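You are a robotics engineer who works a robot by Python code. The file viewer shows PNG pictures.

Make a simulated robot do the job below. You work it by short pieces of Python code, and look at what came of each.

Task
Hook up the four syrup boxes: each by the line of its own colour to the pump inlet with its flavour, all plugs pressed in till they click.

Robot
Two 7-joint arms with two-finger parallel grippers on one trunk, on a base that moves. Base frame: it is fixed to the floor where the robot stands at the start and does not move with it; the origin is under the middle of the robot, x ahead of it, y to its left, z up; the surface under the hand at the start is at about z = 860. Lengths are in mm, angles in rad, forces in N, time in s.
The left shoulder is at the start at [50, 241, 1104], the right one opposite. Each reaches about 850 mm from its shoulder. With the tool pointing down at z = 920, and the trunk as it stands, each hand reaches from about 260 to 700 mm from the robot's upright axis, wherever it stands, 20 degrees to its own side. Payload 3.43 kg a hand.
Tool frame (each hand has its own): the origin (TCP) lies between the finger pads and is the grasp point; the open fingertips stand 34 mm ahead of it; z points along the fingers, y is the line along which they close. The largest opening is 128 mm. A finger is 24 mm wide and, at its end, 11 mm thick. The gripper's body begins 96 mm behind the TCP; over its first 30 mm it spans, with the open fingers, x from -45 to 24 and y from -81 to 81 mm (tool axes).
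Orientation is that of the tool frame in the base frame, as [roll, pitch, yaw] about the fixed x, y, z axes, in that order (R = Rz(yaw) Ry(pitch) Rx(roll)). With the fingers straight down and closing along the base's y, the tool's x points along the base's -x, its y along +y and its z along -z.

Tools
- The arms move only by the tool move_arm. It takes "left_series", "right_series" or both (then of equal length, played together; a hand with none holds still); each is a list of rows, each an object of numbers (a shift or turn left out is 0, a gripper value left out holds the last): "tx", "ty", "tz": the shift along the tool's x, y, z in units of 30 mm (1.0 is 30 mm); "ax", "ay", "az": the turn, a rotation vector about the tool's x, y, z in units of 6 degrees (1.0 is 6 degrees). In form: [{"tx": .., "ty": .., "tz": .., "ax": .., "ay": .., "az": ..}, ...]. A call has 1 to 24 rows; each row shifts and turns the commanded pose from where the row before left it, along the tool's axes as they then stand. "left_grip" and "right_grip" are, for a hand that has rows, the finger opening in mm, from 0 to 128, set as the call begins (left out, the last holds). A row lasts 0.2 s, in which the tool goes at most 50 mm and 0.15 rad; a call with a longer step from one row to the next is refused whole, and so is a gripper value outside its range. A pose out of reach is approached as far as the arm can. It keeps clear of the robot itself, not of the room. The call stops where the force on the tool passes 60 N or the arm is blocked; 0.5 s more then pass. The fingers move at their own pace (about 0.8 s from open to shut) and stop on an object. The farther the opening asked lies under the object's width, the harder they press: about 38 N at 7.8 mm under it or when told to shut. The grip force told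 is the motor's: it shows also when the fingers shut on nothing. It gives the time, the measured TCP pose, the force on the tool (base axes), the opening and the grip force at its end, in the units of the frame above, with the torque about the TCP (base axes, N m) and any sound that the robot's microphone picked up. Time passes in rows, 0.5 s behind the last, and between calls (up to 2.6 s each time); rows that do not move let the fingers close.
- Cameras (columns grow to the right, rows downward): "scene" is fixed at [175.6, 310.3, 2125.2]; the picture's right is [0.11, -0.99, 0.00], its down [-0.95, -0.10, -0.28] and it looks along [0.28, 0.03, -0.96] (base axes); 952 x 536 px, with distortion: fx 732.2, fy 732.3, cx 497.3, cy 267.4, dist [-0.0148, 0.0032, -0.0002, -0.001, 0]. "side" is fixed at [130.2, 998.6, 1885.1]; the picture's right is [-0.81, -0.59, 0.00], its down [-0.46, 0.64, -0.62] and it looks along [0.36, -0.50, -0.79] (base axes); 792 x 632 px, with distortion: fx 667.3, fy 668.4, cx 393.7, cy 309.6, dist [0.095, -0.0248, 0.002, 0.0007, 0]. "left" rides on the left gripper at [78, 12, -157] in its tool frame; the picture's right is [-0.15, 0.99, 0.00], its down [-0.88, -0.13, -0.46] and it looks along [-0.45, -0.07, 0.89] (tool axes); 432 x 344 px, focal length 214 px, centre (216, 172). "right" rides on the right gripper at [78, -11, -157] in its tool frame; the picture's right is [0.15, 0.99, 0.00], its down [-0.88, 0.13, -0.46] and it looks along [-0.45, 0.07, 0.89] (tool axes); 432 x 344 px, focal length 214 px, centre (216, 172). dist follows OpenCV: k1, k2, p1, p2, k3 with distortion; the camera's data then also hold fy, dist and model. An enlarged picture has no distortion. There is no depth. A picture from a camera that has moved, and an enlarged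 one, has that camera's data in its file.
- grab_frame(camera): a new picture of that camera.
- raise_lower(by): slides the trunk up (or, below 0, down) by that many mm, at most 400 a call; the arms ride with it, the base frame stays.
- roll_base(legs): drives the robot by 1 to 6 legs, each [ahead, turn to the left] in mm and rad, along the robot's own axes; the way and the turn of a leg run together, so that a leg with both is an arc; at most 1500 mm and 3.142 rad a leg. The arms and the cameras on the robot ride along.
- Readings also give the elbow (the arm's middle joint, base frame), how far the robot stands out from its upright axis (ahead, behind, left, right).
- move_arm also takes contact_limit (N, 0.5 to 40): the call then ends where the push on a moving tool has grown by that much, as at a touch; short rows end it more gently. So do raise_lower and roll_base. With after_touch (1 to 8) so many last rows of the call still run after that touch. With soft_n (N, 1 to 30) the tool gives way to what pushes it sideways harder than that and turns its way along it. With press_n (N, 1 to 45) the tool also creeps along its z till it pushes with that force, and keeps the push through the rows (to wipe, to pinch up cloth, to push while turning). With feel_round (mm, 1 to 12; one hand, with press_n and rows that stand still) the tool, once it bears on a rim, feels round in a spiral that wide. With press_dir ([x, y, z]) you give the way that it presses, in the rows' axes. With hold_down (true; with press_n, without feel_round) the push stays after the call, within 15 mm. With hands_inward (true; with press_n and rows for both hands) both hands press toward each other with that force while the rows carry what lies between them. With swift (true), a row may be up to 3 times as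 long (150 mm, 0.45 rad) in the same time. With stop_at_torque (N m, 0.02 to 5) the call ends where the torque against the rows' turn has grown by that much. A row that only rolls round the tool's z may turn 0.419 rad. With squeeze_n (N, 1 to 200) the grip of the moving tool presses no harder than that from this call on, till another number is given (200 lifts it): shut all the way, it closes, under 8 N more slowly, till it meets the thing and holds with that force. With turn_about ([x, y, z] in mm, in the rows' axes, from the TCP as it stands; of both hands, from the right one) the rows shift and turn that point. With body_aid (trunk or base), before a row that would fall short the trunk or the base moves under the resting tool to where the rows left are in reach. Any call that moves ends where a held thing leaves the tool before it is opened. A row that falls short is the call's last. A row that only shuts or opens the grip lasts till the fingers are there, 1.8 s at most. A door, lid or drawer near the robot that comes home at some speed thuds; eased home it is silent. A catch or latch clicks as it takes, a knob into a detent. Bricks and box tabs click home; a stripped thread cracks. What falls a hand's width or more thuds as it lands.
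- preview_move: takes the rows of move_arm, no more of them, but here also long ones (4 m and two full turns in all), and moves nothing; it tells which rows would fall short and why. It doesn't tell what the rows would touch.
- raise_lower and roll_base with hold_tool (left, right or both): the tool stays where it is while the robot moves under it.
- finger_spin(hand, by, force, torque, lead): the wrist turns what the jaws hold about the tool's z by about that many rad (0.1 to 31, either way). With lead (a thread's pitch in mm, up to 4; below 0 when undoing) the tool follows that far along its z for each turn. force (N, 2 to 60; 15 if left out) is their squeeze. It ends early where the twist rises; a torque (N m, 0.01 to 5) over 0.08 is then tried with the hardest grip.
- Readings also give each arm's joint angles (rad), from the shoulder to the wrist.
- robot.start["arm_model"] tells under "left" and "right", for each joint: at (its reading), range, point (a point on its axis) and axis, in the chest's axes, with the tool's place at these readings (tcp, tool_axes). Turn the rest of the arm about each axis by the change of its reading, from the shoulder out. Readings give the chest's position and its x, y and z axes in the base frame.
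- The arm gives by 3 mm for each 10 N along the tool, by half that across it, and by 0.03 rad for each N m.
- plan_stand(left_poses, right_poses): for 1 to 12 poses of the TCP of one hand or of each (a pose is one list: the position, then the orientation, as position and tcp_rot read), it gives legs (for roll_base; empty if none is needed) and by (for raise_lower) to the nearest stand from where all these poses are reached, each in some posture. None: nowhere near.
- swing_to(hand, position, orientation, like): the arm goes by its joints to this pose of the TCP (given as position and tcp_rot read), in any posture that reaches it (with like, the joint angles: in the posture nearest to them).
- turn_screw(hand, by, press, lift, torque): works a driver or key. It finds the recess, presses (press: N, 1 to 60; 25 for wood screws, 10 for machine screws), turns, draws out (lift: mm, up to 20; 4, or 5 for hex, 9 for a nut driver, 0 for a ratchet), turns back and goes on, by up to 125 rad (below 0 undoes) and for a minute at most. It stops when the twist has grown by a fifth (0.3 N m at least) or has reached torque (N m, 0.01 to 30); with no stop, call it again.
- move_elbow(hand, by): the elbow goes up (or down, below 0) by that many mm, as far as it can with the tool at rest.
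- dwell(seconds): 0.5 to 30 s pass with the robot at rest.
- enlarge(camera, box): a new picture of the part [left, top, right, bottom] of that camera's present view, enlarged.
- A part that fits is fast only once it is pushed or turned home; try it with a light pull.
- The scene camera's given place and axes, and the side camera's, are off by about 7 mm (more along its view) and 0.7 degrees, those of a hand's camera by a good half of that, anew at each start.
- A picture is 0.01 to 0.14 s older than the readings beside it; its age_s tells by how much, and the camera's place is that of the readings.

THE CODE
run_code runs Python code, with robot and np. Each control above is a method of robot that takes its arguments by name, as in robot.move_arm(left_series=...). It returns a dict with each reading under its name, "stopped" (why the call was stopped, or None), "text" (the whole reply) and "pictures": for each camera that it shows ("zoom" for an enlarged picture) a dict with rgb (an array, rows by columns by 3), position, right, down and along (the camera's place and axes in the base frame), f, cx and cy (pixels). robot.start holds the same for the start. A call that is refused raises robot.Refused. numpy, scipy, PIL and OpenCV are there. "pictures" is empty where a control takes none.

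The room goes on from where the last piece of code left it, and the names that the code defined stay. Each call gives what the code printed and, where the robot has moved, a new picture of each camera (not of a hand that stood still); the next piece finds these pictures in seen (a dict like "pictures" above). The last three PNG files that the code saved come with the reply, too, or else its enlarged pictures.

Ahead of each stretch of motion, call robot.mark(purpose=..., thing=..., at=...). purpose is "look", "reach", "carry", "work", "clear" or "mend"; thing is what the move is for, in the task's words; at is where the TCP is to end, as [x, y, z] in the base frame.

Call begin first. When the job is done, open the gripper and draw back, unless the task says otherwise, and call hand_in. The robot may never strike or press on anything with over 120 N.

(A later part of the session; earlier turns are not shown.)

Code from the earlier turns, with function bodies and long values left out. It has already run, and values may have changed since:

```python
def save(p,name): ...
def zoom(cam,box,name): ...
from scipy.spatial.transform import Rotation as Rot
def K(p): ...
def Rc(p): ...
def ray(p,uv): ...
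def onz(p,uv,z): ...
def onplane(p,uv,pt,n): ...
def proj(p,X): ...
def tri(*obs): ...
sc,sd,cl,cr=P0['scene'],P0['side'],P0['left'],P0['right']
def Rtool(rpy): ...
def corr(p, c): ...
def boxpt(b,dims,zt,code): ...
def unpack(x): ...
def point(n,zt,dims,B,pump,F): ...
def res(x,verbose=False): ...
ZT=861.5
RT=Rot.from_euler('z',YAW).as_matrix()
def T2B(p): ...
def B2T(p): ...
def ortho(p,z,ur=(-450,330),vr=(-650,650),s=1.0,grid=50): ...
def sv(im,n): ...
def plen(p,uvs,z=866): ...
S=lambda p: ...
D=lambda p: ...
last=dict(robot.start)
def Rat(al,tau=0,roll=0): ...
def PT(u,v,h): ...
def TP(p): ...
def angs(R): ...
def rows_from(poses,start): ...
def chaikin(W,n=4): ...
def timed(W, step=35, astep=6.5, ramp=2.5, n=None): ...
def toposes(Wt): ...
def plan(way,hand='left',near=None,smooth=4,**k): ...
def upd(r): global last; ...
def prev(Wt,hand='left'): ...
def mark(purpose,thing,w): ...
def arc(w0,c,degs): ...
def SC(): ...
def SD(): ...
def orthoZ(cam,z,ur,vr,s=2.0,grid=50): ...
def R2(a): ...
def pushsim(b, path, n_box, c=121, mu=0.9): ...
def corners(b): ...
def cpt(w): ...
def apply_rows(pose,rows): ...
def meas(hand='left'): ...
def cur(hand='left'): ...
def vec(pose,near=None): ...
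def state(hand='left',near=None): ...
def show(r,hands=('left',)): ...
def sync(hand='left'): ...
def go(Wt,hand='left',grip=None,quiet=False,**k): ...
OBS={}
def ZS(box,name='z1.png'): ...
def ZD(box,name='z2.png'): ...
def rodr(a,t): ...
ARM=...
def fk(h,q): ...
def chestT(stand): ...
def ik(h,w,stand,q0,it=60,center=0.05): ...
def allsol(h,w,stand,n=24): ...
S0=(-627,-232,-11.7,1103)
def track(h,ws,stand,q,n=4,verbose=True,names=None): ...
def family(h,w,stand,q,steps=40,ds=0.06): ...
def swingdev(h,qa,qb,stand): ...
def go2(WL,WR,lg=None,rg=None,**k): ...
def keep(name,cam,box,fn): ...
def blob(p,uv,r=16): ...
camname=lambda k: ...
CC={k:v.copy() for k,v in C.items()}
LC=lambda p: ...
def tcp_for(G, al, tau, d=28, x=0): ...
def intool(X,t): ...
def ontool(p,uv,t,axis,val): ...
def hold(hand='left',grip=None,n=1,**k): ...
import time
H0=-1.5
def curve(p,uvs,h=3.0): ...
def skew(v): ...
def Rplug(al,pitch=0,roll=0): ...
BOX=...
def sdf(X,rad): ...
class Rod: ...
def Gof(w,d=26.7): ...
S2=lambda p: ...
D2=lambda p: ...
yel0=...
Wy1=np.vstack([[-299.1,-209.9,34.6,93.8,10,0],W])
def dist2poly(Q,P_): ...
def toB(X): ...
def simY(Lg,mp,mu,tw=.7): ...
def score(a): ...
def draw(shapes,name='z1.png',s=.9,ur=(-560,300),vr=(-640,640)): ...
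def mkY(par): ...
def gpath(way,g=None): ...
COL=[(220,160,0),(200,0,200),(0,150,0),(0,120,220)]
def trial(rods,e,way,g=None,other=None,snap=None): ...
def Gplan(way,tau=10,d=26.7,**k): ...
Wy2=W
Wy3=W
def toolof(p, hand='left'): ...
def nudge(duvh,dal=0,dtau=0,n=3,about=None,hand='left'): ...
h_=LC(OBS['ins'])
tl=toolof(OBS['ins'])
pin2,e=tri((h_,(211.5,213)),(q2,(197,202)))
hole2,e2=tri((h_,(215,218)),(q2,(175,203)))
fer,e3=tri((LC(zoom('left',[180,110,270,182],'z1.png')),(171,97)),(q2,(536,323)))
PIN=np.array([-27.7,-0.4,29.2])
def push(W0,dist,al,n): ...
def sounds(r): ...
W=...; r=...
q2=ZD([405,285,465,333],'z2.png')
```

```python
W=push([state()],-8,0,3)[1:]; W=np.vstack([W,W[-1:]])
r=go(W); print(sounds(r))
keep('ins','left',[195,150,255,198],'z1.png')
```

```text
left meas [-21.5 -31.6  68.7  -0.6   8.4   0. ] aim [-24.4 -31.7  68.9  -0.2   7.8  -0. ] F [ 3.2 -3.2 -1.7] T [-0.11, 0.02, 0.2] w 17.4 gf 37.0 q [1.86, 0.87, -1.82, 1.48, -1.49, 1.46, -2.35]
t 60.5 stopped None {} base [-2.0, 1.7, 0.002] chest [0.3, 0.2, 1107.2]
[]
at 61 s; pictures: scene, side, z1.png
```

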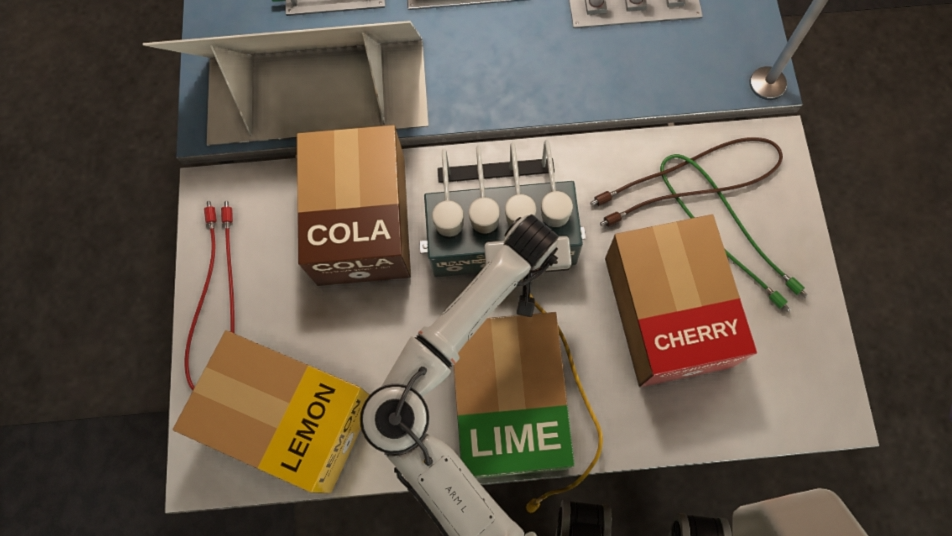

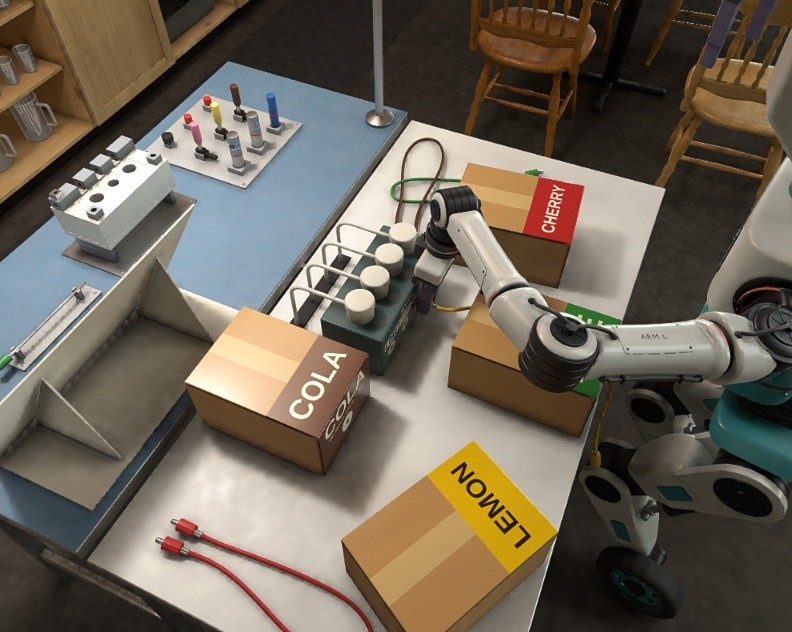

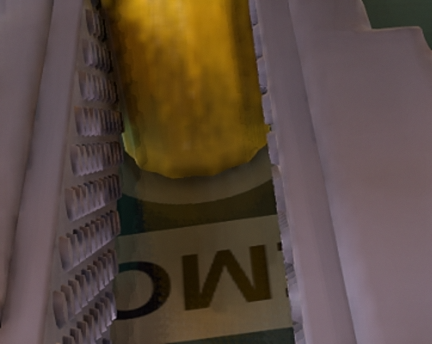

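```python
ya=ZS([490,290,690,530],'z1.png'); yb=ZD([540,330,680,480],'z2.png')
yr=corr(zoom('right',[200,0,432,190],'z3.png'),CC['right'])
```

```text
at 61 s; pictures: z1.png, z2.png, z3.png
```

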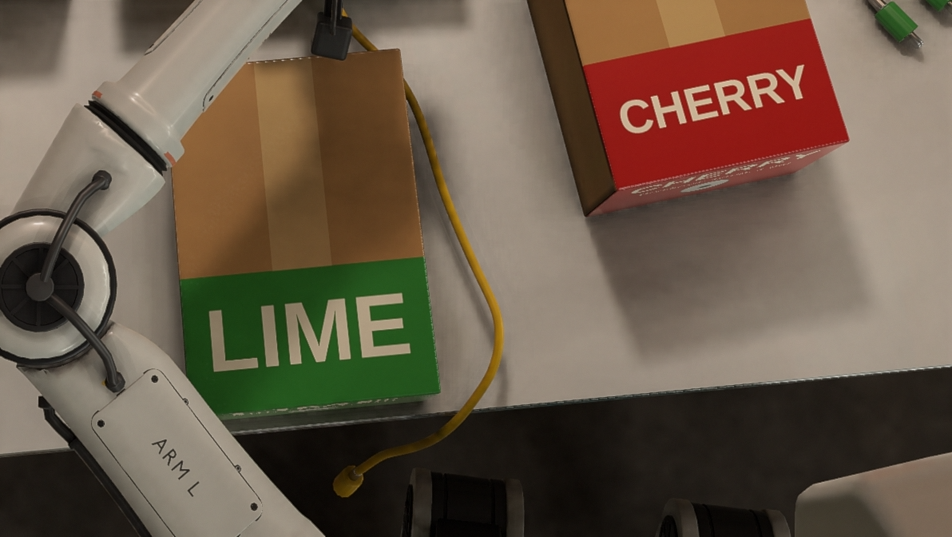

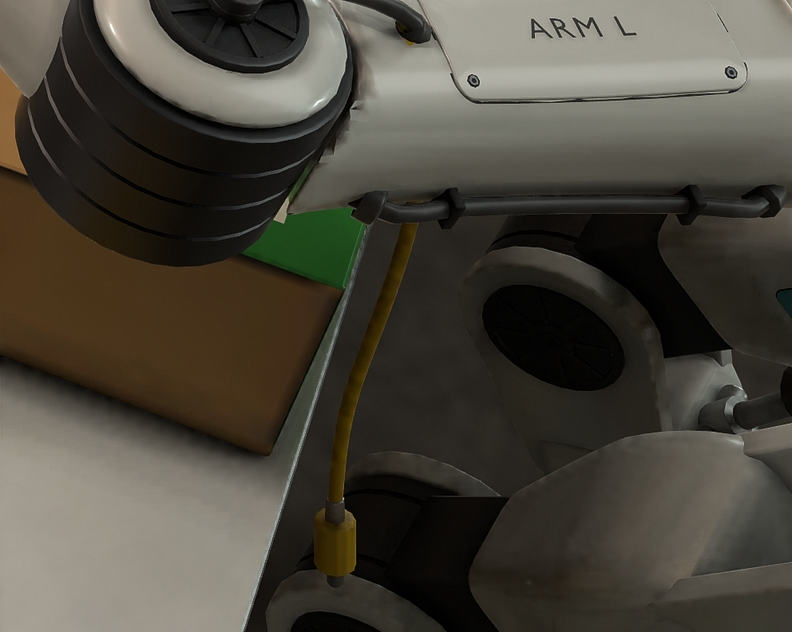

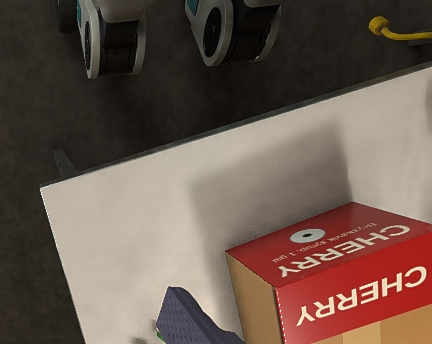

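```python
for n,(a,b,c) in {'fer':((359,470),(336,501),(387,32)),'body':((348,482),(335,543),(378,26))}.items():
    X,e=tri((ya,a),(yb,b),(yr,c)); print(n,TP(X),e)
obsS2=[(352,30),(372,49),(408,92),(428,140),(450,210),(475,268),(495,315),(497,355),(480,392),(455,423),(425,444),(385,456),(360,469)]
obsD2=[(409,226),(390,295),(365,355),(346,420),(336,500)]
def simY2(par):
    r_=mkY(par); r_.move('A',[Gof(w) for w in np.vstack([Wy1[-1:],Wy2])]); a=r_.geo()[0]; r_.move('A',[Gof(w) for w in np.vstack([Wy2[-1:],Wy3])]+[(-16.5,-31.5,44,0)]); return r_,a
BOX['pump']=(66,-1.5,0,52,129,H0,108)   # face set back so that seated pins do not collide in the model
outs=[]
for par in [dict(Lg=220,mp=250,mu=.6,tw=.5),dict(Lg=200,mp=200,mu=.3,tw=.5),dict(Lg=180,mp=150,mu=.25,tw=.6)]:
    r_,a=simY2(par); X=r_.geo()[0]; print(par,r_.plug('B'),dist2poly(obsS2,proj(ya,toB(X))).mean().round(1),r_.force); outs.append(r_)
# also: force the end over the edge, then let it settle
for par in [dict(Lg=220,mp=250,mu=.5,tw=.5),dict(Lg=180,mp=200,mu=.5,tw=.5),dict(Lg=150,mp=200,mu=.5,tw=.5)]:
    r_,a=simY2(par); r_.grab('B'); g=r_.plug('B'); r_.move('B',[g[:4],(-400,-90,5,90),(-420,20,-60,90)]); r_.fix.pop('B'); r_.settle(40); X=r_.geo()[0]
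    print(par,r_.plug('B'),dist2poly(obsS2,proj(ya,toB(X))).mean().round(1),dist2poly(obsD2,proj(yb,toB(X))).mean().round(1),r_.force); outs.append(r_)
draw([(r_.geo()[0],c) for r_,c in zip(outs,COL+[(255,0,0),(0,0,0)])]+[(np.array([TP(onz(ya,uv,ZT+5)) for uv in obsS2]),(255,255,255))],'z1.png',s=1.2,ur=(-520,100),vr=(-450,200))
```

```text
fer [-402.3  -25.3 -214. ] [2.4, 1.6, 1.1]
body [-411.4  -17.9 -241.8] [0.8, 1.2, 2.0]
{'Lg': 220, 'mp': 250, 'mu': 0.6, 'tw': 0.5} [-347.3  -99.5    8.1   85.8    0.1] 50.7 {0: array([3383.2, 3562.2, -685.5])}
{'Lg': 200, 'mp': 200, 'mu': 0.3, 'tw': 0.5} [-355.3  -96.8    8.2   62.8   -0.8] 50.8 {0: array([1354.5, 1908.1,  334. ])}
{'Lg': 180, 'mp': 150, 'mu': 0.25, 'tw': 0.6} [-442.6 -117.9 -188.   167.1  -59.6] 54.1 {0: array([ 261.8, 1243.8,  554.8])}
{'Lg': 220, 'mp': 250, 'mu': 0.5, 'tw': 0.5} [-433.7  -83.7 -154.1  156.5  -54.9] 39.6 92.5 {0: array([ 125. , 1824.8,  276.3])}
{'Lg': 180, 'mp': 200, 'mu': 0.5, 'tw': 0.5} [-432.3  -54.5 -135.9  149.5  -52.3] 30.6 78.7 {0: array([-133.7,  832. ,  453. ])}
{'Lg': 150, 'mp': 200, 'mu': 0.5, 'tw': 0.5} [-422.8  -29.3 -123.5  145.8  -55.2] 23.6 52.9 {0: array([-106.9,  457.1,  270. ])}
at 61 s; pictures: z1.png
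```

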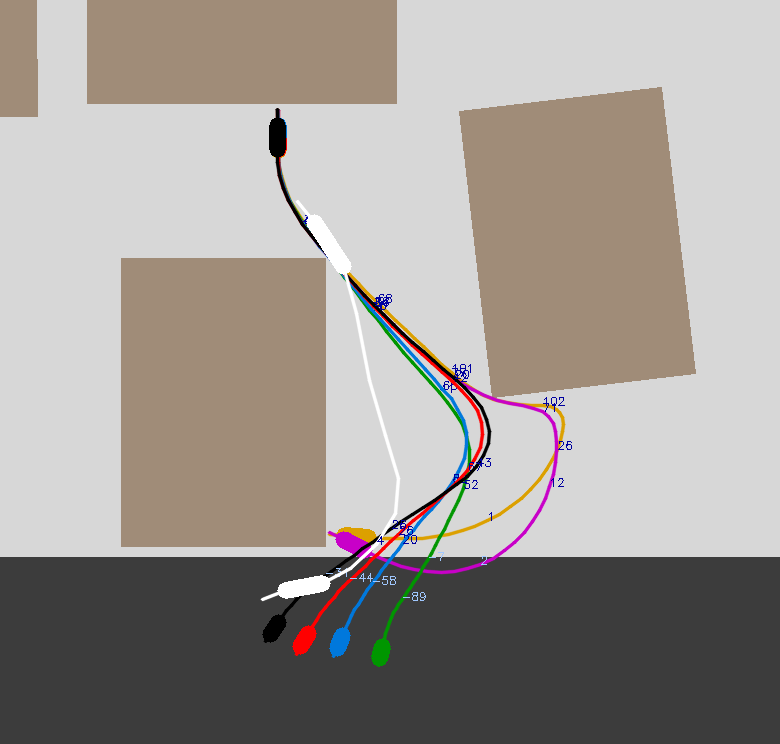

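```python
_step=Rod.step
def step2(s,iters=25):
    _step(s,iters)
    ky=getattr(s,'ky',None); cr=getattr(s,'creep',0)
    if ky or cr:
        rel=np.transpose(s.rest,(0,2,1))@np.transpose(s.R[:-1],(0,2,1))@s.R[1:]; th=Rot.from_matrix(rel).as_rotvec(); n=np.linalg.norm(th,axis=1)+1e-9
        f=np.maximum(0,1-ky*s.l/n)*.5 if ky else 0*n
        s.rest=s.rest@Rot.from_rotvec(th*np.minimum(1,f+cr)[:,None]).as_matrix()
Rod.step=step2
def mkRod(pts,a,b,par,N=26):
    par=dict(par); ky=par.pop('ky',None); cr=par.pop('creep',0); r_=Rod(pts,a,b,N=N,**par); r_.ky=ky; r_.creep=cr; r_.settle(); return r_
# snapshot 2 (from the top view drawn at h=8): project back into the scene camera
scC=corr(sc,CC['scene'])
snap2=np.array([((20-y/1.8),(60-x/1.8),8.) for x,y in[(360,228),(400,290),(440,365),(490,440),(540,466),(620,470),(700,471),(745,495),(757,540),(735,610),(680,665),(580,691),(480,681),(400,665),(337,659)]])
snap2=np.array([[a,b,c] for a,b,c in snap2]); obs2=proj(scC,toB(snap2))
ya1=dict(ya); yaA=corr({**sc,'dist':None,'f':1,'cx':0,'cy':0},CC['scene'])
snap1=np.array([((-160-y/2.2),(-20-x/2.2),8.) for x,y in[(370,158),(430,198),(487,230),(580,268),(680,290),(770,313),(830,345),(850,395),(825,450),(760,480),(680,491),(580,480),(480,453),(380,426),(300,409),(235,404)]]); obs1=proj(scC,toB(snap1))
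def full(par):
    r_=mkRod(yel0,93.8,98,par); r_.grab('A'); r_.move('A',[Gof(w) for w in Wy1],ds=10); X=r_.geo()[0]; e1=dist2poly(obs1,proj(scC,toB(X))).mean()*1.8
    r_.move('A',[Gof(w) for w in np.vstack([Wy1[-1:],Wy2])],ds=10); X=r_.geo()[0]; e2=dist2poly(obs2,proj(scC,toB(X))).mean()*1.8
    r_.move('A',[Gof(w) for w in np.vstack([Wy2[-1:],Wy3])]+[(-16.5,-31.5,44,0)],ds=10); fell=r_.plug('B')[2]<0
    if not fell:
        r_.grab('B'); g=r_.plug('B'); r_.move('B',[g[:4],(-385,-90,8,90),(-400,-20,-10,90)],ds=15); r_.fix.pop('B')
    r_.settle(45); X=r_.geo()[0]
    print(par,'e',round(e1,1),round(e2,1),round(dist2poly(obsS2,proj(ya,toB(X))).mean()/2.3*1.8,1),'fell',fell,np.round(r_.plug('B')),np.round(r_.force[0])); return r_
t0=time.time()
for par in [dict(Lg=240,mp=900,mu=.3,tw=.5),dict(Lg=270,mp=1500,mu=.3,tw=.7),dict(Lg=220,mp=300,mu=.4,tw=.6,ky=.008),dict(Lg=220,mp=600,mu=.3,tw=.6,ky=.008),dict(Lg=250,mp=600,mu=.4,tw=.6,ky=.005),dict(Lg=220,mp=400,mu=.4,tw=.6,creep=.01),dict(Lg=250,mp=600,mu=.4,tw=.6,creep=.02)]:
    full(par)
print(time.time()-t0)
```

```text
{'Lg': 240, 'mp': 900, 'mu': 0.3, 'tw': 0.5} e 7.3 40.4 22.7 fell True [-392.  -50.  -36.  149.  -44.] [-1164.   494.   837.]
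{'Lg': 270, 'mp': 1500, 'mu': 0.3, 'tw': 0.7} e 4.7 40.3 32.9 fell False [-406. -109.  -98.  165.  -62.] [-1543.  1560.  1361.]
{'Lg': 220, 'mp': 300, 'mu': 0.4, 'tw': 0.6, 'ky': 0.008} e 6.5 18.8 34.2 fell False [-403.  -87. -125.  134.  -59.] [   0. 1082.  401.]
{'Lg': 220, 'mp': 600, 'mu': 0.3, 'tw': 0.6, 'ky': 0.008} e 6.5 19.0 22.8 fell True [-399.  -11.  -59.  135.  -49.] [  35. 1273.  600.]
{'Lg': 250, 'mp': 600, 'mu': 0.4, 'tw': 0.6, 'ky': 0.005} e 7.4 22.3 30.6 fell False [-367. -105. -153.   89.  -70.] [ 224. 2068.  497.]
{'Lg': 220, 'mp': 400, 'mu': 0.4, 'tw': 0.6, 'creep': 0.01} e 6.0 7.2 34.7 fell False [-395.  -94. -129.  136.  -70.] [-248.  853.  433.]
{'Lg': 250, 'mp': 600, 'mu': 0.4, 'tw': 0.6, 'creep': 0.02} e 6.6 10.4 41.5 fell False [-375. -132. -150.  112.  -80.] [-305.  947.  601.]
66.95180654525757
at 61 s; pictures: none, as the robot has not moved
```

```python
pf=TP(tri((ya,(359,470)),(yb,(336,501)))[0]); pb=TP(tri((ya,(348,482)),(yb,(335,543)))[0]); print(pf,pb)
pd_=(pb-pf)/np.linalg.norm(pb-pf); print(pd_,np.degrees(np.arctan2(pd_[1],pd_[0])),np.degrees(np.arcsin(pd_[2])))
def Rgrasp(pd,zhint,taurel):
    # table-frame tool matrix: plug along pd, tool z on the side of zhint
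    n=np.array(zhint,float); n=n-pd*(n@pd); n/=np.linalg.norm(n); t=np.radians(taurel)
    z=np.sin(t)*pd+np.cos(t)*n; x=-(np.cos(t)*pd-np.sin(t)*n); return np.stack([x,np.cross(z,x),z],1)
def ikP(h,p,R,stand,q0,it=60,center=.05):
    c,Rc_=chestT(stand); pd=Rc_.T@(p-c); Rd=Rc_.T@R; m=ARM[h]; q=np.array(q0,float); mid=(m['lo']+m['hi'])/2; hw=(m['hi']-m['lo'])/2
    for k in range(it):
        pp,RR,J,P=fk(h,q); e=np.r_[(pd-pp)/300,Rot.from_matrix(Rd@RR.T).as_rotvec()]
        Ji=J.T@np.linalg.inv(J@J.T+1e-3*np.eye(6)); g=-((q-mid)/hw)**7/hw
        dq=Ji@e+((np.eye(7)-Ji@J)@g*center*6 if k<it-8 else 0); dq*=min(1,.4/max(np.abs(dq).max(),1e-9)); q=np.clip(q+dq,m['lo'],m['hi'])
    pp,RR,J,P=fk(h,q); err=np.linalg.norm(pd-pp)+200*np.linalg.norm(Rot.from_matrix(Rd@RR.T).as_rotvec())
    return q,err,np.minimum(q-m['lo'],m['hi']-q).min(),TP(c+Rc_@P[3]),TP(c+Rc_@P[5])
def interp(poses,n):
    out=[]
    for (p0,R0),(p1,R1) in zip(poses[:-1],poses[1:]):
        rv=Rot.from_matrix(R1@R0.T).as_rotvec()
        out+=[(p0+(p1-p0)*t,Rot.from_rotvec(rv*t).as_matrix()@R0) for t in np.linspace(0,1,n+1)[1:]]
    return out
qnow=np.array(last['left_joint angles'])
for taurel in (10,30):
  for az in (-30,-60,-90,-120):
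    Rg=Rgrasp(pd_,[np.cos(np.radians(az)),np.sin(np.radians(az)),0],taurel); pg=pb-Rg[:,2]*20
    way=[cur(),(PT(-100,20,230),Rat(30,0)),(PT(-330,240,230),Rat(90,0)),(PT(-470,260,20),RT@Rg),(PT(*(pg-Rg[:,2]*120)),RT@Rg),(PT(*pg),RT@Rg)]
    q=qnow.copy(); wm=9; we=0
    for p_,R_ in interp(way,5):
        q,e,mg,el,wr=ikP('left',p_,R_,S0,q,it=25); wm=min(wm,mg); we=max(we,e)
    print(taurel,az,'z',np.round(Rg[:,2],2).tolist(),'x',np.round(Rg[:,0],2).tolist(),np.round(q,2).tolist(),'err',round(e,1),round(we,1),'mg',round(mg,2),round(wm,2),'elbow',np.round(el),'wrist',np.round(wr))
```

```text
[-402.4  -27.7 -220.7] [-410.4  -18.1 -242.2]
[-0.3  0.4 -0.9] 130.17876135197218 -59.80981339611715
10 -30 z [0.74, -0.29, -0.61] x [0.46, -0.44, 0.77] [2.97, 2.57, -0.85, 2.51, -0.09, 2.01, -0.18] err 602.2 650.2 mg 0.0 0.0 elbow [-548.  183.   -4.] wrist [-626.  194.  286.]
10 -60 z [0.33, -0.7, -0.63] x [0.39, -0.51, 0.77] [1.6, 1.93, -2.57, 2.14, 0.41, 0.31, -3.0] err 280.3 280.3 mg 0.0 0.0 elbow [-567.  302.  222.] wrist [-396.  180.    6.]
10 -90 z [-0.19, -0.84, -0.5] x [0.3, -0.54, 0.79] [0.26, 1.37, -1.49, 1.66, -0.28, 0.8, -2.24] err 0.0 209.7 mg 0.76 0.0 elbow [-446.  283.  163.] wrist [-362.  198. -113.]
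10 -120 z [-0.61, -0.73, -0.3] x [0.22, -0.52, 0.83] [0.43, 1.05, -1.42, 1.22, -0.65, 1.42, -2.03] err 0.0 209.7 mg 0.59 0.0 elbow [-405.  233.   86.] wrist [-254.  170. -166.]
30 -30 z [0.54, -0.12, -0.83] x [0.69, -0.51, 0.52] [1.96, 2.57, -2.57, 2.51, -2.86, 0.72, -0.11] err 325.3 607.7 mg 0.0 0.0 elbow [-717.  215.  130.] wrist [-438.  118.   75.]
30 -60 z [0.18, -0.48, -0.86] x [0.48, -0.72, 0.5] [0.12, 1.53, -1.51, 2.26, -0.37, -0.3, -2.01] err 0.0 209.7 mg 0.25 0.0 elbow [-461.  296.  210.] wrist [-456.  105.  -22.]
30 -90 z [-0.28, -0.61, -0.74] x [0.21, -0.79, 0.57] [0.42, 1.44, -1.5, 1.94, -1.04, 0.61, -1.45] err 0.0 209.7 mg 0.57 0.0 elbow [-442.  287.  188.] wrist [-339.  137.  -52.]
30 -120 z [-0.65, -0.51, -0.56] x [-0.0, -0.74, 0.67] [0.39, 1.14, -1.23, 1.57, -1.09, 1.28, -1.64] err 0.0 209.7 mg 0.72 0.0 elbow [-414.  250.  109.] wrist [-244.  113.  -98.]
at 61 s; pictures: none, as the robot has not moved
```

```python
sv(ortho(SD(),0,(-1500,300),(-1300,900),.5,200),'z1.png')
sv(ortho(corr(seen['scene'],CC['scene']),0,(-1500,300),(-1300,1500),.4,200),'z2.png')
def chain(h,way,stand,q,n=5):
    wm=9;we=0;els=[]
    for p_,R_ in interp(way,n):
        q,e,mg,el,wr=ikP(h,p_,R_,stand,q,it=25); wm=min(wm,mg); we=max(we,e); els.append(el)
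    return q,we,wm,el,wr
for stand in [(-800,300,-20,1103),(-800,250,-30,1000),(-760,200,-45,1000),(-820,-190,-11.7,1103),(-820,-190,-11.7,950),(-780,100,-25,1000),(-700,300,-60,1000),(-640,330,-90,1000)]:
  for az in (-30,-45):
    Rg=Rgrasp(pd_,[np.cos(np.radians(az)),np.sin(np.radians(az)),0],20); pg=pb-Rg[:,2]*20
    sols=[]
    for seed in ([1,1,-1.5,1.5,-1.5,1.,-.5],[.5,1.2,-1.2,1.5,-.5,.8,-1.5],[1,.5,-1,1.5,-1,.5,0]):
        q,e,mg,el,wr=ikP('left',PT(*pg),RT@Rg,stand,seed); 
        if e<1: sols.append((mg,q,el,wr))
    if not sols: print(stand,az,'none'); continue
    mg,q,el,wr=max(sols,key=lambda t:t[0])
    q2_,we,wm,_,_=chain('left',[(PT(*pg),RT@Rg),(PT(-460,30,-100),RT@Rg),(PT(-430,120,200),Rat(90,10)),(PT(-305,240,68),Rat(62,20))],stand,q)
    print(stand,az,np.round(q,2).tolist(),'mg',round(mg,2),'el',np.round(el),'wr',np.round(wr),'| to socket',np.round(q2_,2).tolist(),round(we,1),round(wm,2))
```

```text
(-800, 300, -20, 1103) -30 [0.73, -0.38, -1.62, 0.9, 0.0, -1.3, -1.79] mg 0.02 el [-541.  321.   32.] wr [-577.   35.  -55.] | to socket [1.77, 0.27, -1.69, 1.49, 1.6, -1.83, -3.0] 133.2 0.0
(-800, 300, -20, 1103) -45 [0.88, -0.14, -1.74, 1.2, 0.22, -1.07, -1.83] mg 0.26 el [-474.  371.   45.] wr [-533.   91.  -46.] | to socket [1.77, 0.27, -1.69, 1.49, 1.6, -1.83, -3.0] 133.2 0.0
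(-800, 250, -30, 1000) -30 [1.26, -0.04, -1.91, 1.63, 0.55, -1.63, -1.36] mg 0.36 el [-400.  260.   37.] wr [-577.   35.  -55.] | to socket [1.9, 0.65, -1.52, 1.72, 1.74, -2.01, -3.0] 144.7 0.0
(-800, 250, -30, 1000) -45 [1.3, 0.18, -1.92, 1.84, 0.47, -1.33, -1.46] mg 0.58 el [-362.  319.   50.] wr [-533.   91.  -46.] | to socket [1.9, 0.65, -1.52, 1.72, 1.74, -2.01, -3.0] 144.7 0.0
(-760, 200, -45, 1000) -30 [1.51, 0.05, -2.22, 2.02, 0.81, -1.68, -0.76] mg 0.32 el [-337.  116.  108.] wr [-577.   35.  -55.] | to socket [2.16, 1.17, -1.66, 2.19, 1.97, -2.01, -3.0] 112.2 0.0
(-760, 200, -45, 1000) -45 [1.15, 0.49, -1.92, 2.22, 0.28, -1.66, -1.27] mg 0.29 el [-283.  245.   17.] wr [-533.   91.  -46.] | to socket [2.16, 1.17, -1.66, 2.19, 1.97, -2.01, -3.0] 112.2 0.0
(-820, -190, -11.7, 1103) -30 [0.56, 1.12, -1.7, 2.13, -0.37, -0.98, -1.69] mg 0.38 el [-590.  285.  111.] wr [-577.   35.  -55.] | to socket [2.15, 1.41, -2.06, 1.83, 1.33, -1.66, -3.0] 325.6 0.0
(-820, -190, -11.7, 1103) -45 [0.74, 1.27, -1.8, 2.06, -0.27, -0.48, -1.79] mg 0.45 el [-593.  305.  157.] wr [-533.   91.  -46.] | to socket [-0.31, 2.05, 0.13, 1.83, -1.53, 1.29, -1.45] 56.3 0.0
(-820, -190, -11.7, 950) -30 none
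(-820, -190, -11.7, 950) -45 [0.93, 1.59, -1.59, 2.47, -2.65, 0.6, 0.76] mg 0.04 el [-649.  338.   81.] wr [-533.   91.  -46.] | to socket [2.48, 1.24, -2.05, 1.62, -1.65, 1.95, -1.63] 128.0 0.0
(-780, 100, -25, 1000) -30 [1.46, 0.06, -2.23, 2.13, -2.57, 1.66, 2.17] mg 0.29 el [-353.  171.   93.] wr [-577.   35.  -55.] | to socket [2.45, 0.95, -2.09, 2.05, -1.27, 1.84, -0.69] 29.2 0.0
(-780, 100, -25, 1000) -45 [1.11, 0.54, -1.91, 2.27, 0.19, -1.45, -1.56] mg 0.24 el [-351.  323.   11.] wr [-533.   91.  -46.] | to socket [1.96, 1.0, -1.5, 2.01, 1.77, -2.01, -3.0] 183.3 0.0
(-700, 300, -60, 1000) -30 [1.51, -0.02, -2.17, 1.81, 1.02, -1.69, -0.7] mg 0.32 el [-333.   98.  109.] wr [-577.   35.  -55.] | to socket [2.41, 1.11, -1.89, 2.3, 2.19, -2.01, -2.98] 2.1 0.0
(-700, 300, -60, 1000) -45 [1.49, 0.19, -2.18, 2.07, 0.68, -1.59, -0.78] mg 0.39 el [-276.  134.  103.] wr [-533.   91.  -46.] | to socket [2.41, 1.11, -1.89, 2.3, 2.19, -2.01, -2.98] 2.1 0.0
(-640, 330, -90, 1000) -30 [1.56, 0.24, -2.26, 2.02, 1.22, -1.72, -0.28] mg 0.29 el [-340.  -25.  121.] wr [-577.   35.  -55.] | to socket [2.38, 1.53, -1.43, 2.51, 2.75, -2.01, -2.22] 115.5 0.0
(-640, 330, -90, 1000) -45 [1.54, 0.36, -2.32, 2.26, 0.86, -1.72, -0.27] mg 0.25 el [-304.  -15.  116.] wr [-533.   91.  -46.] | to socket [2.38, 1.53, -1.43, 2.51, 2.75, -2.01, -2.22] 115.5 0.0
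at 61 s; pictures: z1.png, z2.png
```

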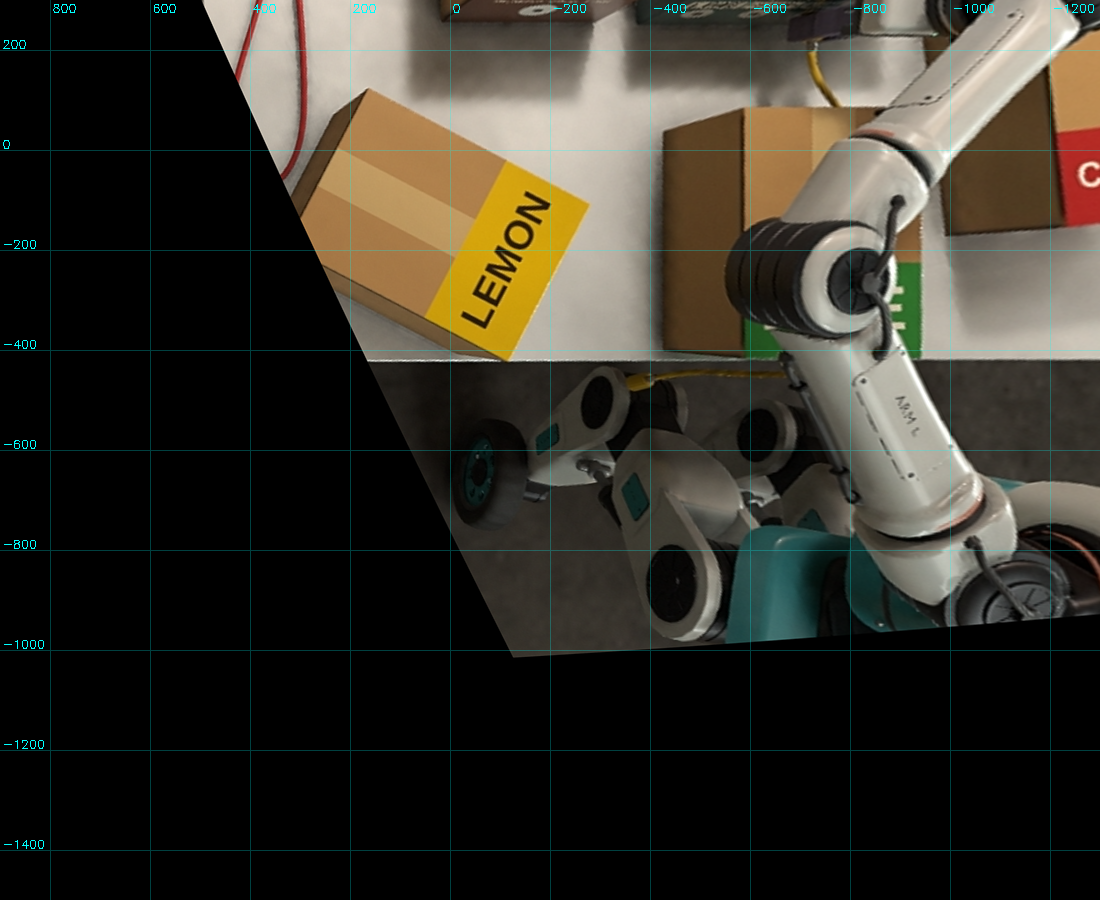

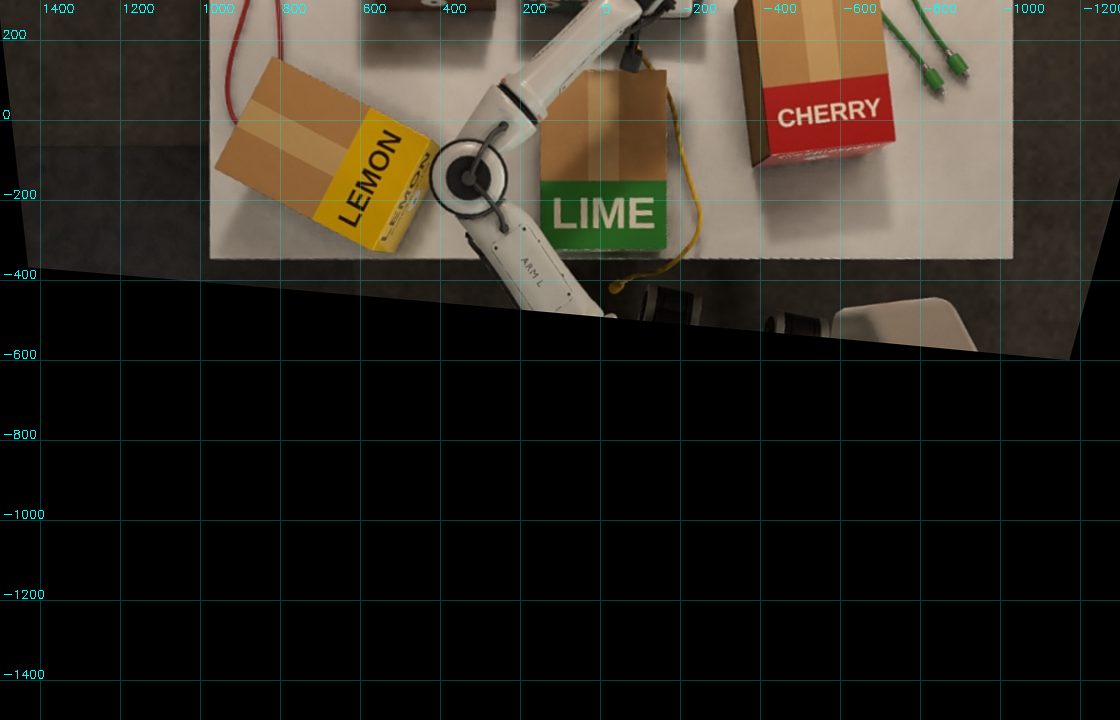

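```python
for uv in [(475,268),(495,315),(497,355),(480,392),(465,411)]: print(TP(onz(ya,uv,ZT+5)))
WL=plan([(-24,-31.5,110,0,8),(-30,-31.5,200,0,5),(-80,80,240,35,5),(-150,230,230,70,10)],n=18)
WR=plan([(-345,-330,260,-38,-5),(-335,-150,190,-45,-10),(-338,-130,120,-45,-10)],hand='right',n=18)
print(robot.preview_move(left_series=rows_from(toposes(WL),cur()),right_series=rows_from(toposes(WR),cur('right')))['text'])
qr=np.array(last['right_joint angles'])
q,e,mg=track('right',[state('right'),(-338,-130,120,-45,-10),(-342,-125,36,-45,-10),(-280,-190,200,-40,-35),(-220,-210,290,-60,-45),(-215,-225,200,-82,-25)],S0,qr)
```

```text
[-262.7 -121.3    5. ]
[-298.8 -131.8    5. ]
[-328.  -129.5    5. ]
[-353.4 -113.4    5. ]
[-365.9 -100.6    5. ]
right hand would fall short: row 17 (row 17: the arm would meet the robot's body; short by 11.0 mm and 0.0 rad; another posture of the arm reaches the last pose; with body_aid the robot looks for a place from which the rows are in reach)
 [-370. -600.  362.  -25.    0.] [-627.  -232.   -11.7 1103. ] [2.87, 0.86, -2.13, 1.59, -0.77, 2.01, -2.21] err 20.0 mg 0.0 elbow [-605. -711.  446.]
 [-338. -130.  120.  -45.  -10.] [-627.  -232.   -11.7 1103. ] [2.1, -0.19, -1.66, 1.55, -0.91, 1.3, -0.91] err 0.0 mg 0.21 elbow [-355. -454.  390.]
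 [-342. -125.   36.  -45.  -10.] [-627.  -232.   -11.7 1103. ] [1.79, -0.22, -1.66, 1.61, -1.23, 1.31, -0.78] err 0.0 mg 0.18 elbow [-324. -452.  306.]
 [-280. -190.  200.  -40.  -35.] [-627.  -232.   -11.7 1103. ] [1.94, 0.03, -1.58, 1.26, -0.62, 1.56, -1.36] err 0.0 mg 0.43 elbow [-341. -525.  353.]
 [-220. -210.  290.  -60.  -45.] [-627.  -232.   -11.7 1103. ] [2.03, 0.1, -1.59, 1.04, -0.43, 1.57, -1.22] err 0.0 mg 0.44 elbow [-356. -544.  377.]
 [-215. -225.  200.  -82.  -25.] [-627.  -232.   -11.7 1103. ] [2.07, 0.19, -1.68, 1.44, -0.8, 1.29, -0.71] err 0.0 mg 0.59 elbow [-369. -572.  388.]
at 61 s; pictures: scene, side
```

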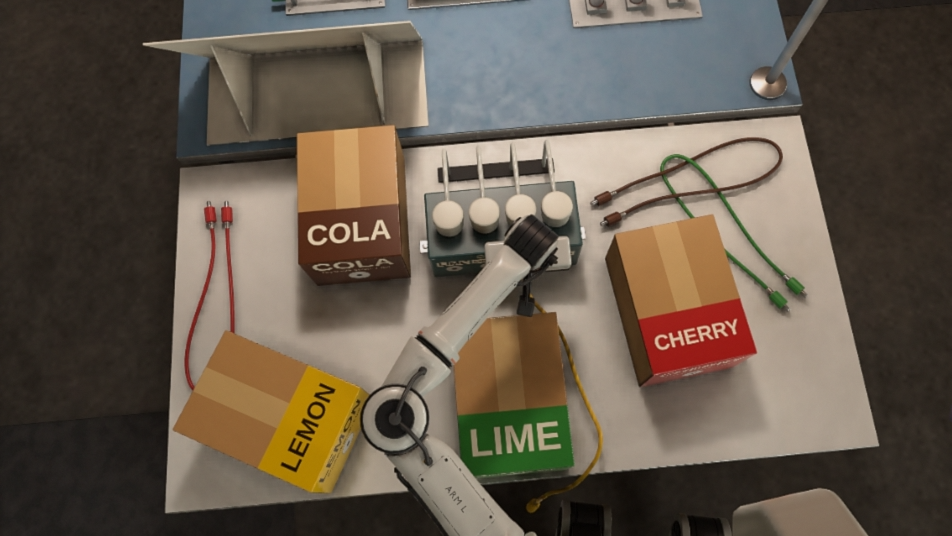

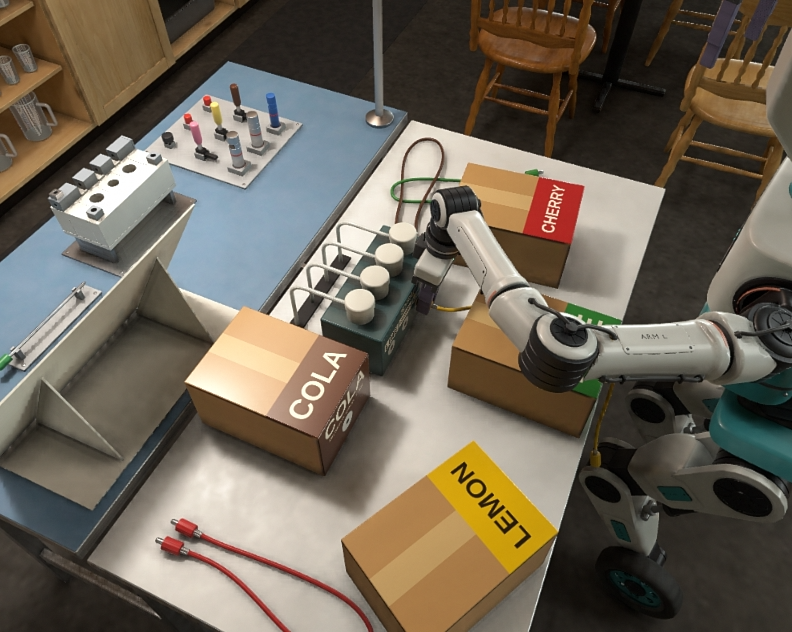

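```python
WL=plan([(-23,-31.5,69,-0.2,7.8)],n=2,smooth=0); WL=np.vstack([WL,timed(chaikin([WL[-1],(-24,-31.5,110,0,8,0),(-30,-31.5,200,0,5,0),(-80,80,240,35,5,0),(-150,250,230,70,10,0)]),n=16)])
WR=plan([(-345,-330,270,-33,-10),(-318,-165,215,-35,-18),(-318,-150,170,-35,-20)],hand='right',n=18)
print(robot.preview_move(left_series=rows_from(toposes(WL),cur()),right_series=rows_from(toposes(WR),cur('right')))['text'])
mark('mend','yellow line, hanging end',WR[-1])
r=go2(WL,WR,lg=34,rg=45)
```

```text
every row is in reach
left meas [-148.3  252.2  232.3   69.5   10.4    0. ] aim [-150.  250.  230.   70.   10.    0.] F [-0.2  0.6  0. ] T [-0.06, -0.03, 0.02] w 34.4 gf 0.0 q [2.76, 1.31, -2.3, 1.46, -1.55, 2.02, -1.71]
right meas [-320.  -149.3  173.7  -35.   -20.2    0.4] aim [-318. -150.  170.  -35.  -20.   -0.] F [-0.3  0.2 -0.2] T [-0.0, 0.04, 0.01] w 45.4 gf 0.1 q [2.36, -0.17, -1.93, 1.41, -0.33, 1.29, -1.52]
t 65.0 stopped None {} base [-2.2, 1.7, 0.002] chest [0.8, -0.0, 1105.4]
at 65 s; pictures: scene, right, left, side
```

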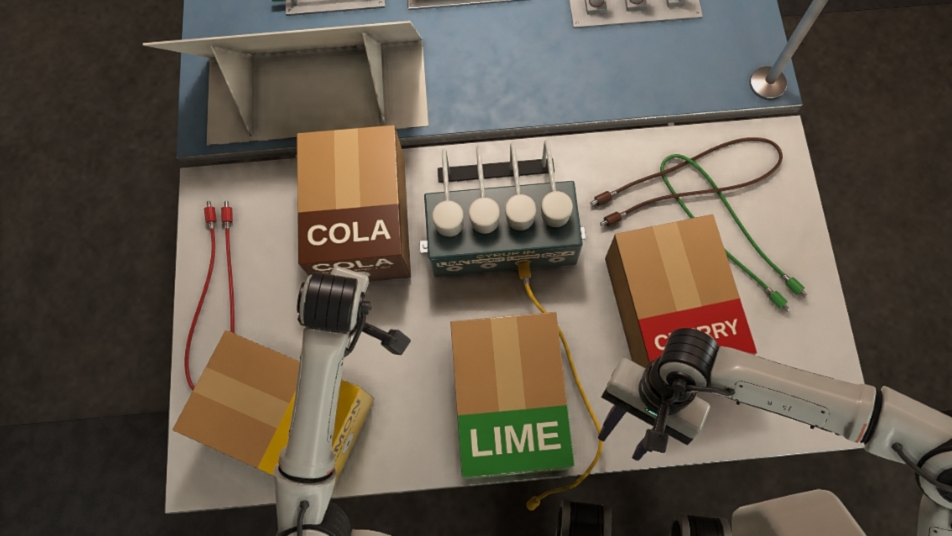

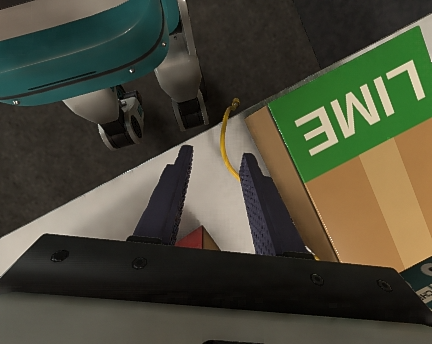

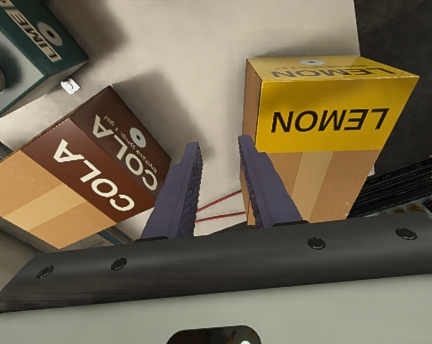

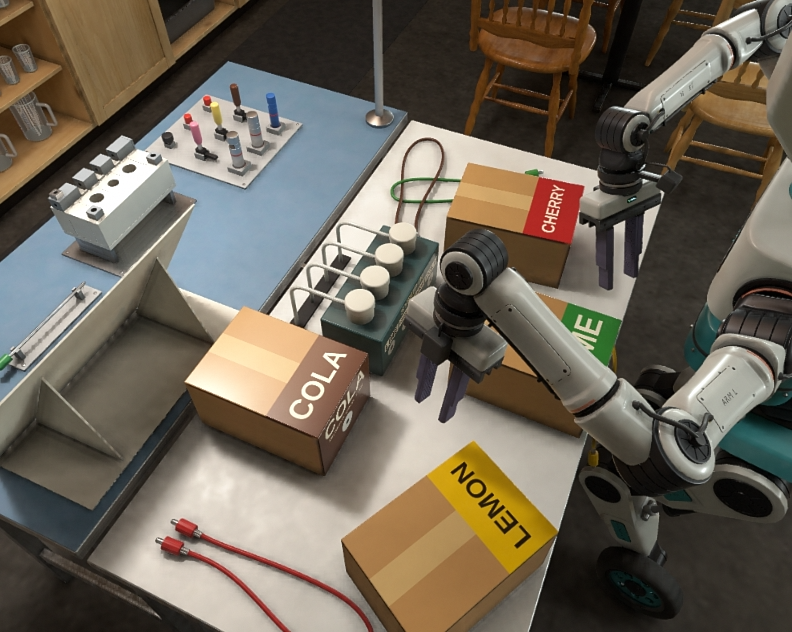

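```python
keep('lem1','left',[240,40,400,110],'z3.png'); keep('cola0','left',[95,100,175,164],'z3.png')
ya=ZS([510,250,650,520],'z1.png')
yr=corr(keep('r_h','right',[160,85,280,195],'z2.png'),CC['right'])
```

```text
at 65 s; pictures: z3.png, z1.png, z2.png
```

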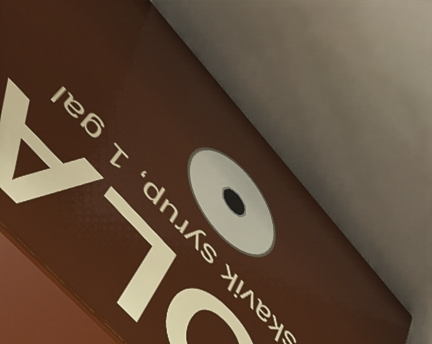

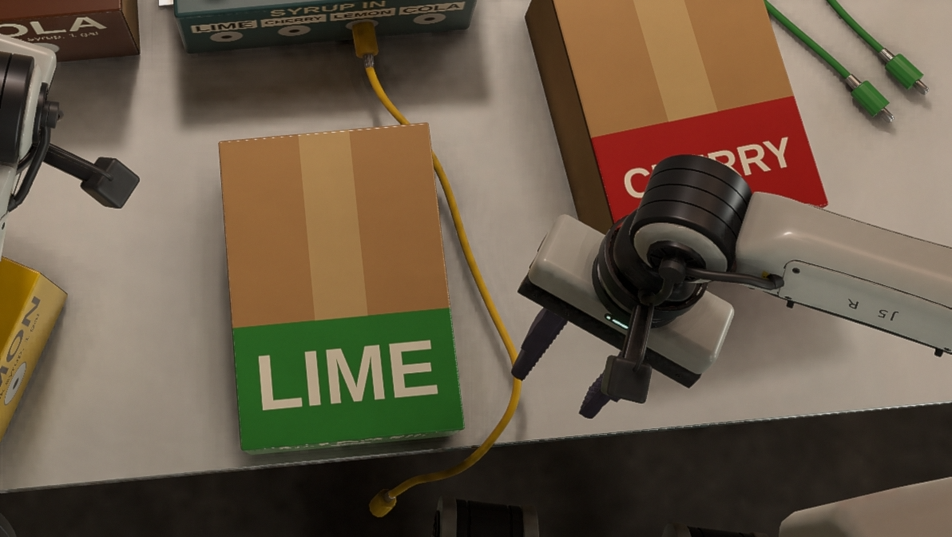

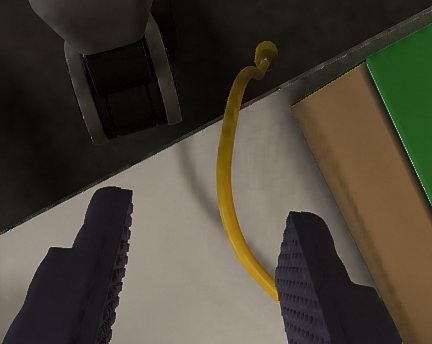

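```python
for h in (3,15,30):
    print(h,[np.round(TP(onz(yr,uv,ZT+h))[:2]).tolist() for uv in [(231,118),(225,160),(226,205),(240,250),(270,288)]],[np.round(TP(onz(ya,uv,ZT+h))[:2]).tolist() for uv in [(487,447),(503,425),(514,402),(517,382)]])
wg=tcp_for((-343,-120,10),-38,-20,28); print(wg)
W=plan([wg+[6,-6,60,0,0,0],wg+[0,0,12,0,0,0]],hand='right',step=25); print(prev(W,'right'))
print(prev(np.vstack([W,wg,tcp_for((-300,-170,150),-30,-40),tcp_for((-215,-200,270),-45,-60),tcp_for((-215,-210,260),-80,-60),tcp_for((-215,-225,150),-82,-35)]),'right'))
```

```text
3 [[-363.0, -102.0], [-345.0, -115.0], [-325.0, -124.0], [-301.0, -128.0], [-276.0, -123.0]] [[-367.0, -101.0], [-351.0, -117.0], [-333.0, -128.0], [-317.0, -133.0]]
15 [[-362.0, -104.0], [-346.0, -116.0], [-326.0, -125.0], [-303.0, -129.0], [-279.0, -124.0]] [[-368.0, -100.0], [-351.0, -115.0], [-334.0, -127.0], [-318.0, -131.0]]
30 [[-361.0, -106.0], [-346.0, -117.0], [-327.0, -126.0], [-305.0, -130.0], [-282.0, -125.0]] [[-368.0, -98.0], [-352.0, -113.0], [-335.0, -125.0], [-319.0, -129.0]]
[-335.5 -125.9   36.3  -38.   -20.     0. ]
every row is in reach
every row is in reach
at 65 s; pictures: scene, side
```

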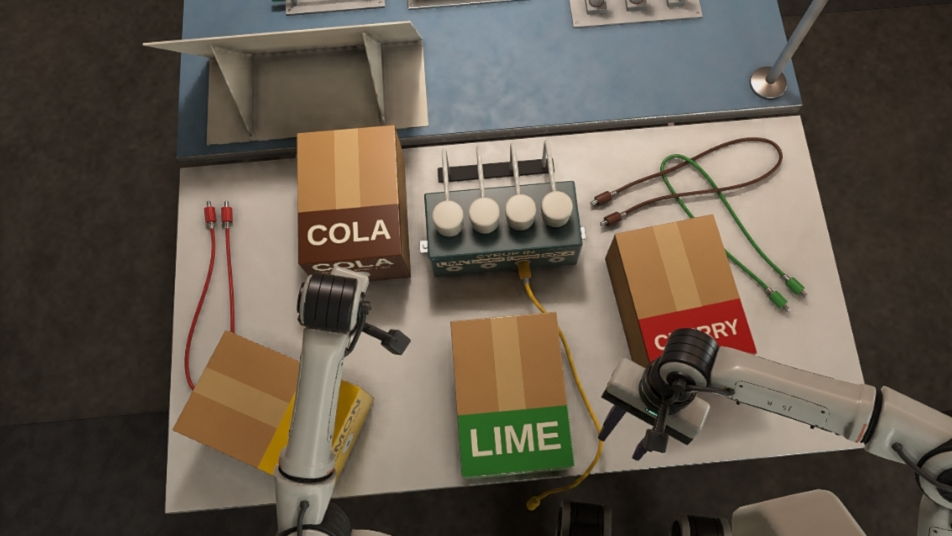

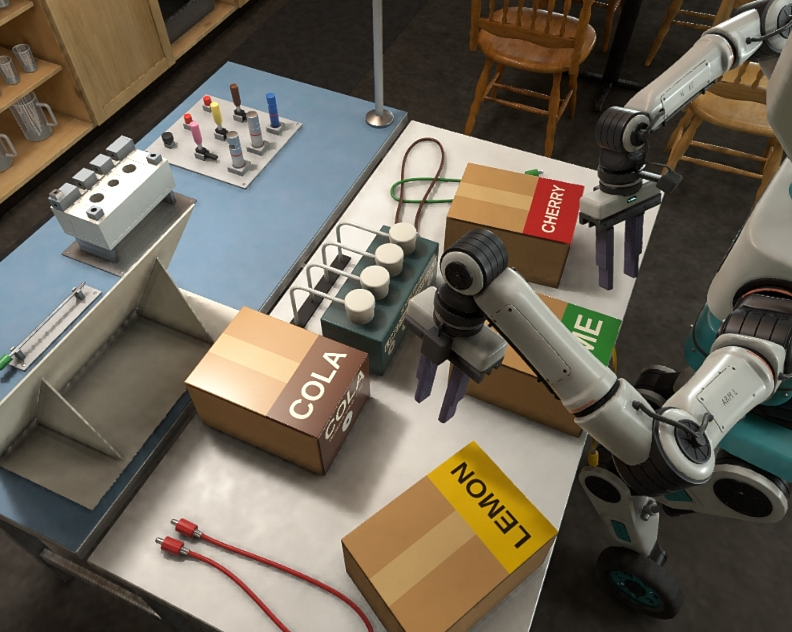

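```python
S1=(-627,-232,23,1103)
qr=np.array(last['right_joint angles']); ql=np.array(last['left_joint angles'])
seq=[state('right'),tcp_for((-343,-119,80),-36,0),tcp_for((-343,-119,12),-36,0),tcp_for((-280,-135,150),-18,-25),tcp_for((-190,-140,275),-15,-48),tcp_for((-190,-150,275),-70,-48),tcp_for((-190,-215,200),-75,-30)]
q,e,mg=track('right',seq,[S0]+[S1]*6,qr)
q,e,mg=track('left',[(-505,434,230,105,10),(-270,60,260,105,0),(-270,60,165,105,0),(-290,150,250,80,15),(-305,240,68,62,15)],S1,ql)
```

```text
[-318. -150.  170.  -35.  -20.] [-627.  -232.   -11.7 1103. ] [2.15, -0.12, -1.72, 1.4, -0.62, 1.39, -1.33] err 0.0 mg 0.28 elbow [-364. -475.  407.]
 [-343. -119.  108.  -36.    0.] [-627 -232   23 1103] [2.17, 0.25, -1.77, 2.01, -1.05, 1.32, -0.49] err 0.0 mg 0.51 elbow [-230. -390.  410.]
 [-343. -119.   40.  -36.    0.] [-627 -232   23 1103] [1.95, 0.24, -1.78, 2.06, -1.29, 1.3, -0.37] err 0.0 mg 0.45 elbow [-202. -374.  350.]
 [-268.7 -138.7  175.4  -18.   -25. ] [-627 -232   23 1103] [2.0, 0.54, -1.66, 1.69, -0.77, 1.53, -1.27] err 0.0 mg 0.48 elbow [-199. -467.  355.]
 [-169.9 -145.4  293.7  -15.   -48. ] [-627 -232   23 1103] [2.07, 0.28, -1.95, 0.74, -0.23, 2.01, -1.75] err 28.5 mg 0.0 elbow [-213. -392.  381.]
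 [-182.9 -169.6  293.7  -70.   -48. ] [-627 -232   23 1103] [2.14, 0.95, -1.65, 1.7, -0.64, 1.25, -0.71] err 0.0 mg 0.76 elbow [-240. -591.  347.]
 [-186.4 -228.5  224.2  -75.   -30. ] [-627 -232   23 1103] [2.09, 1.04, -1.59, 1.88, -0.92, 1.43, -0.5] err 0.0 mg 0.58 elbow [-246. -611.  328.]
 [-505.  434.  230.  105.   10.] [-627 -232   23 1103] [2.61, 1.33, -2.1, 1.47, -1.59, 2.01, -1.68] err 24.0 mg 0.0 elbow [-740.  304.  315.]
 [-270.   60.  260.  105.    0.] [-627 -232   23 1103] [2.37, 0.45, -1.91, 1.46, -0.87, 1.7, -0.77] err 0.0 mg 0.3 elbow [-532.  198.  443.]
 [-270.   60.  165.  105.    0.] [-627 -232   23 1103] [2.18, 0.53, -1.87, 1.67, -1.06, 1.56, -0.65] err 0.0 mg 0.45 elbow [-518.  229.  395.]
 [-290.  150.  250.   80.   15.] [-627 -232   23 1103] [2.43, 0.58, -1.99, 1.62, -1.13, 1.74, -1.26] err 0.0 mg 0.27 elbow [-568.  223.  440.]
 [-305.  240.   68.   62.   15.] [-627 -232   23 1103] [1.95, 0.98, -1.87, 1.9, -1.63, 1.52, -1.57] err 0.0 mg 0.48 elbow [-609.  306.  306.]
at 65 s; pictures: none, as the robot has not moved
```

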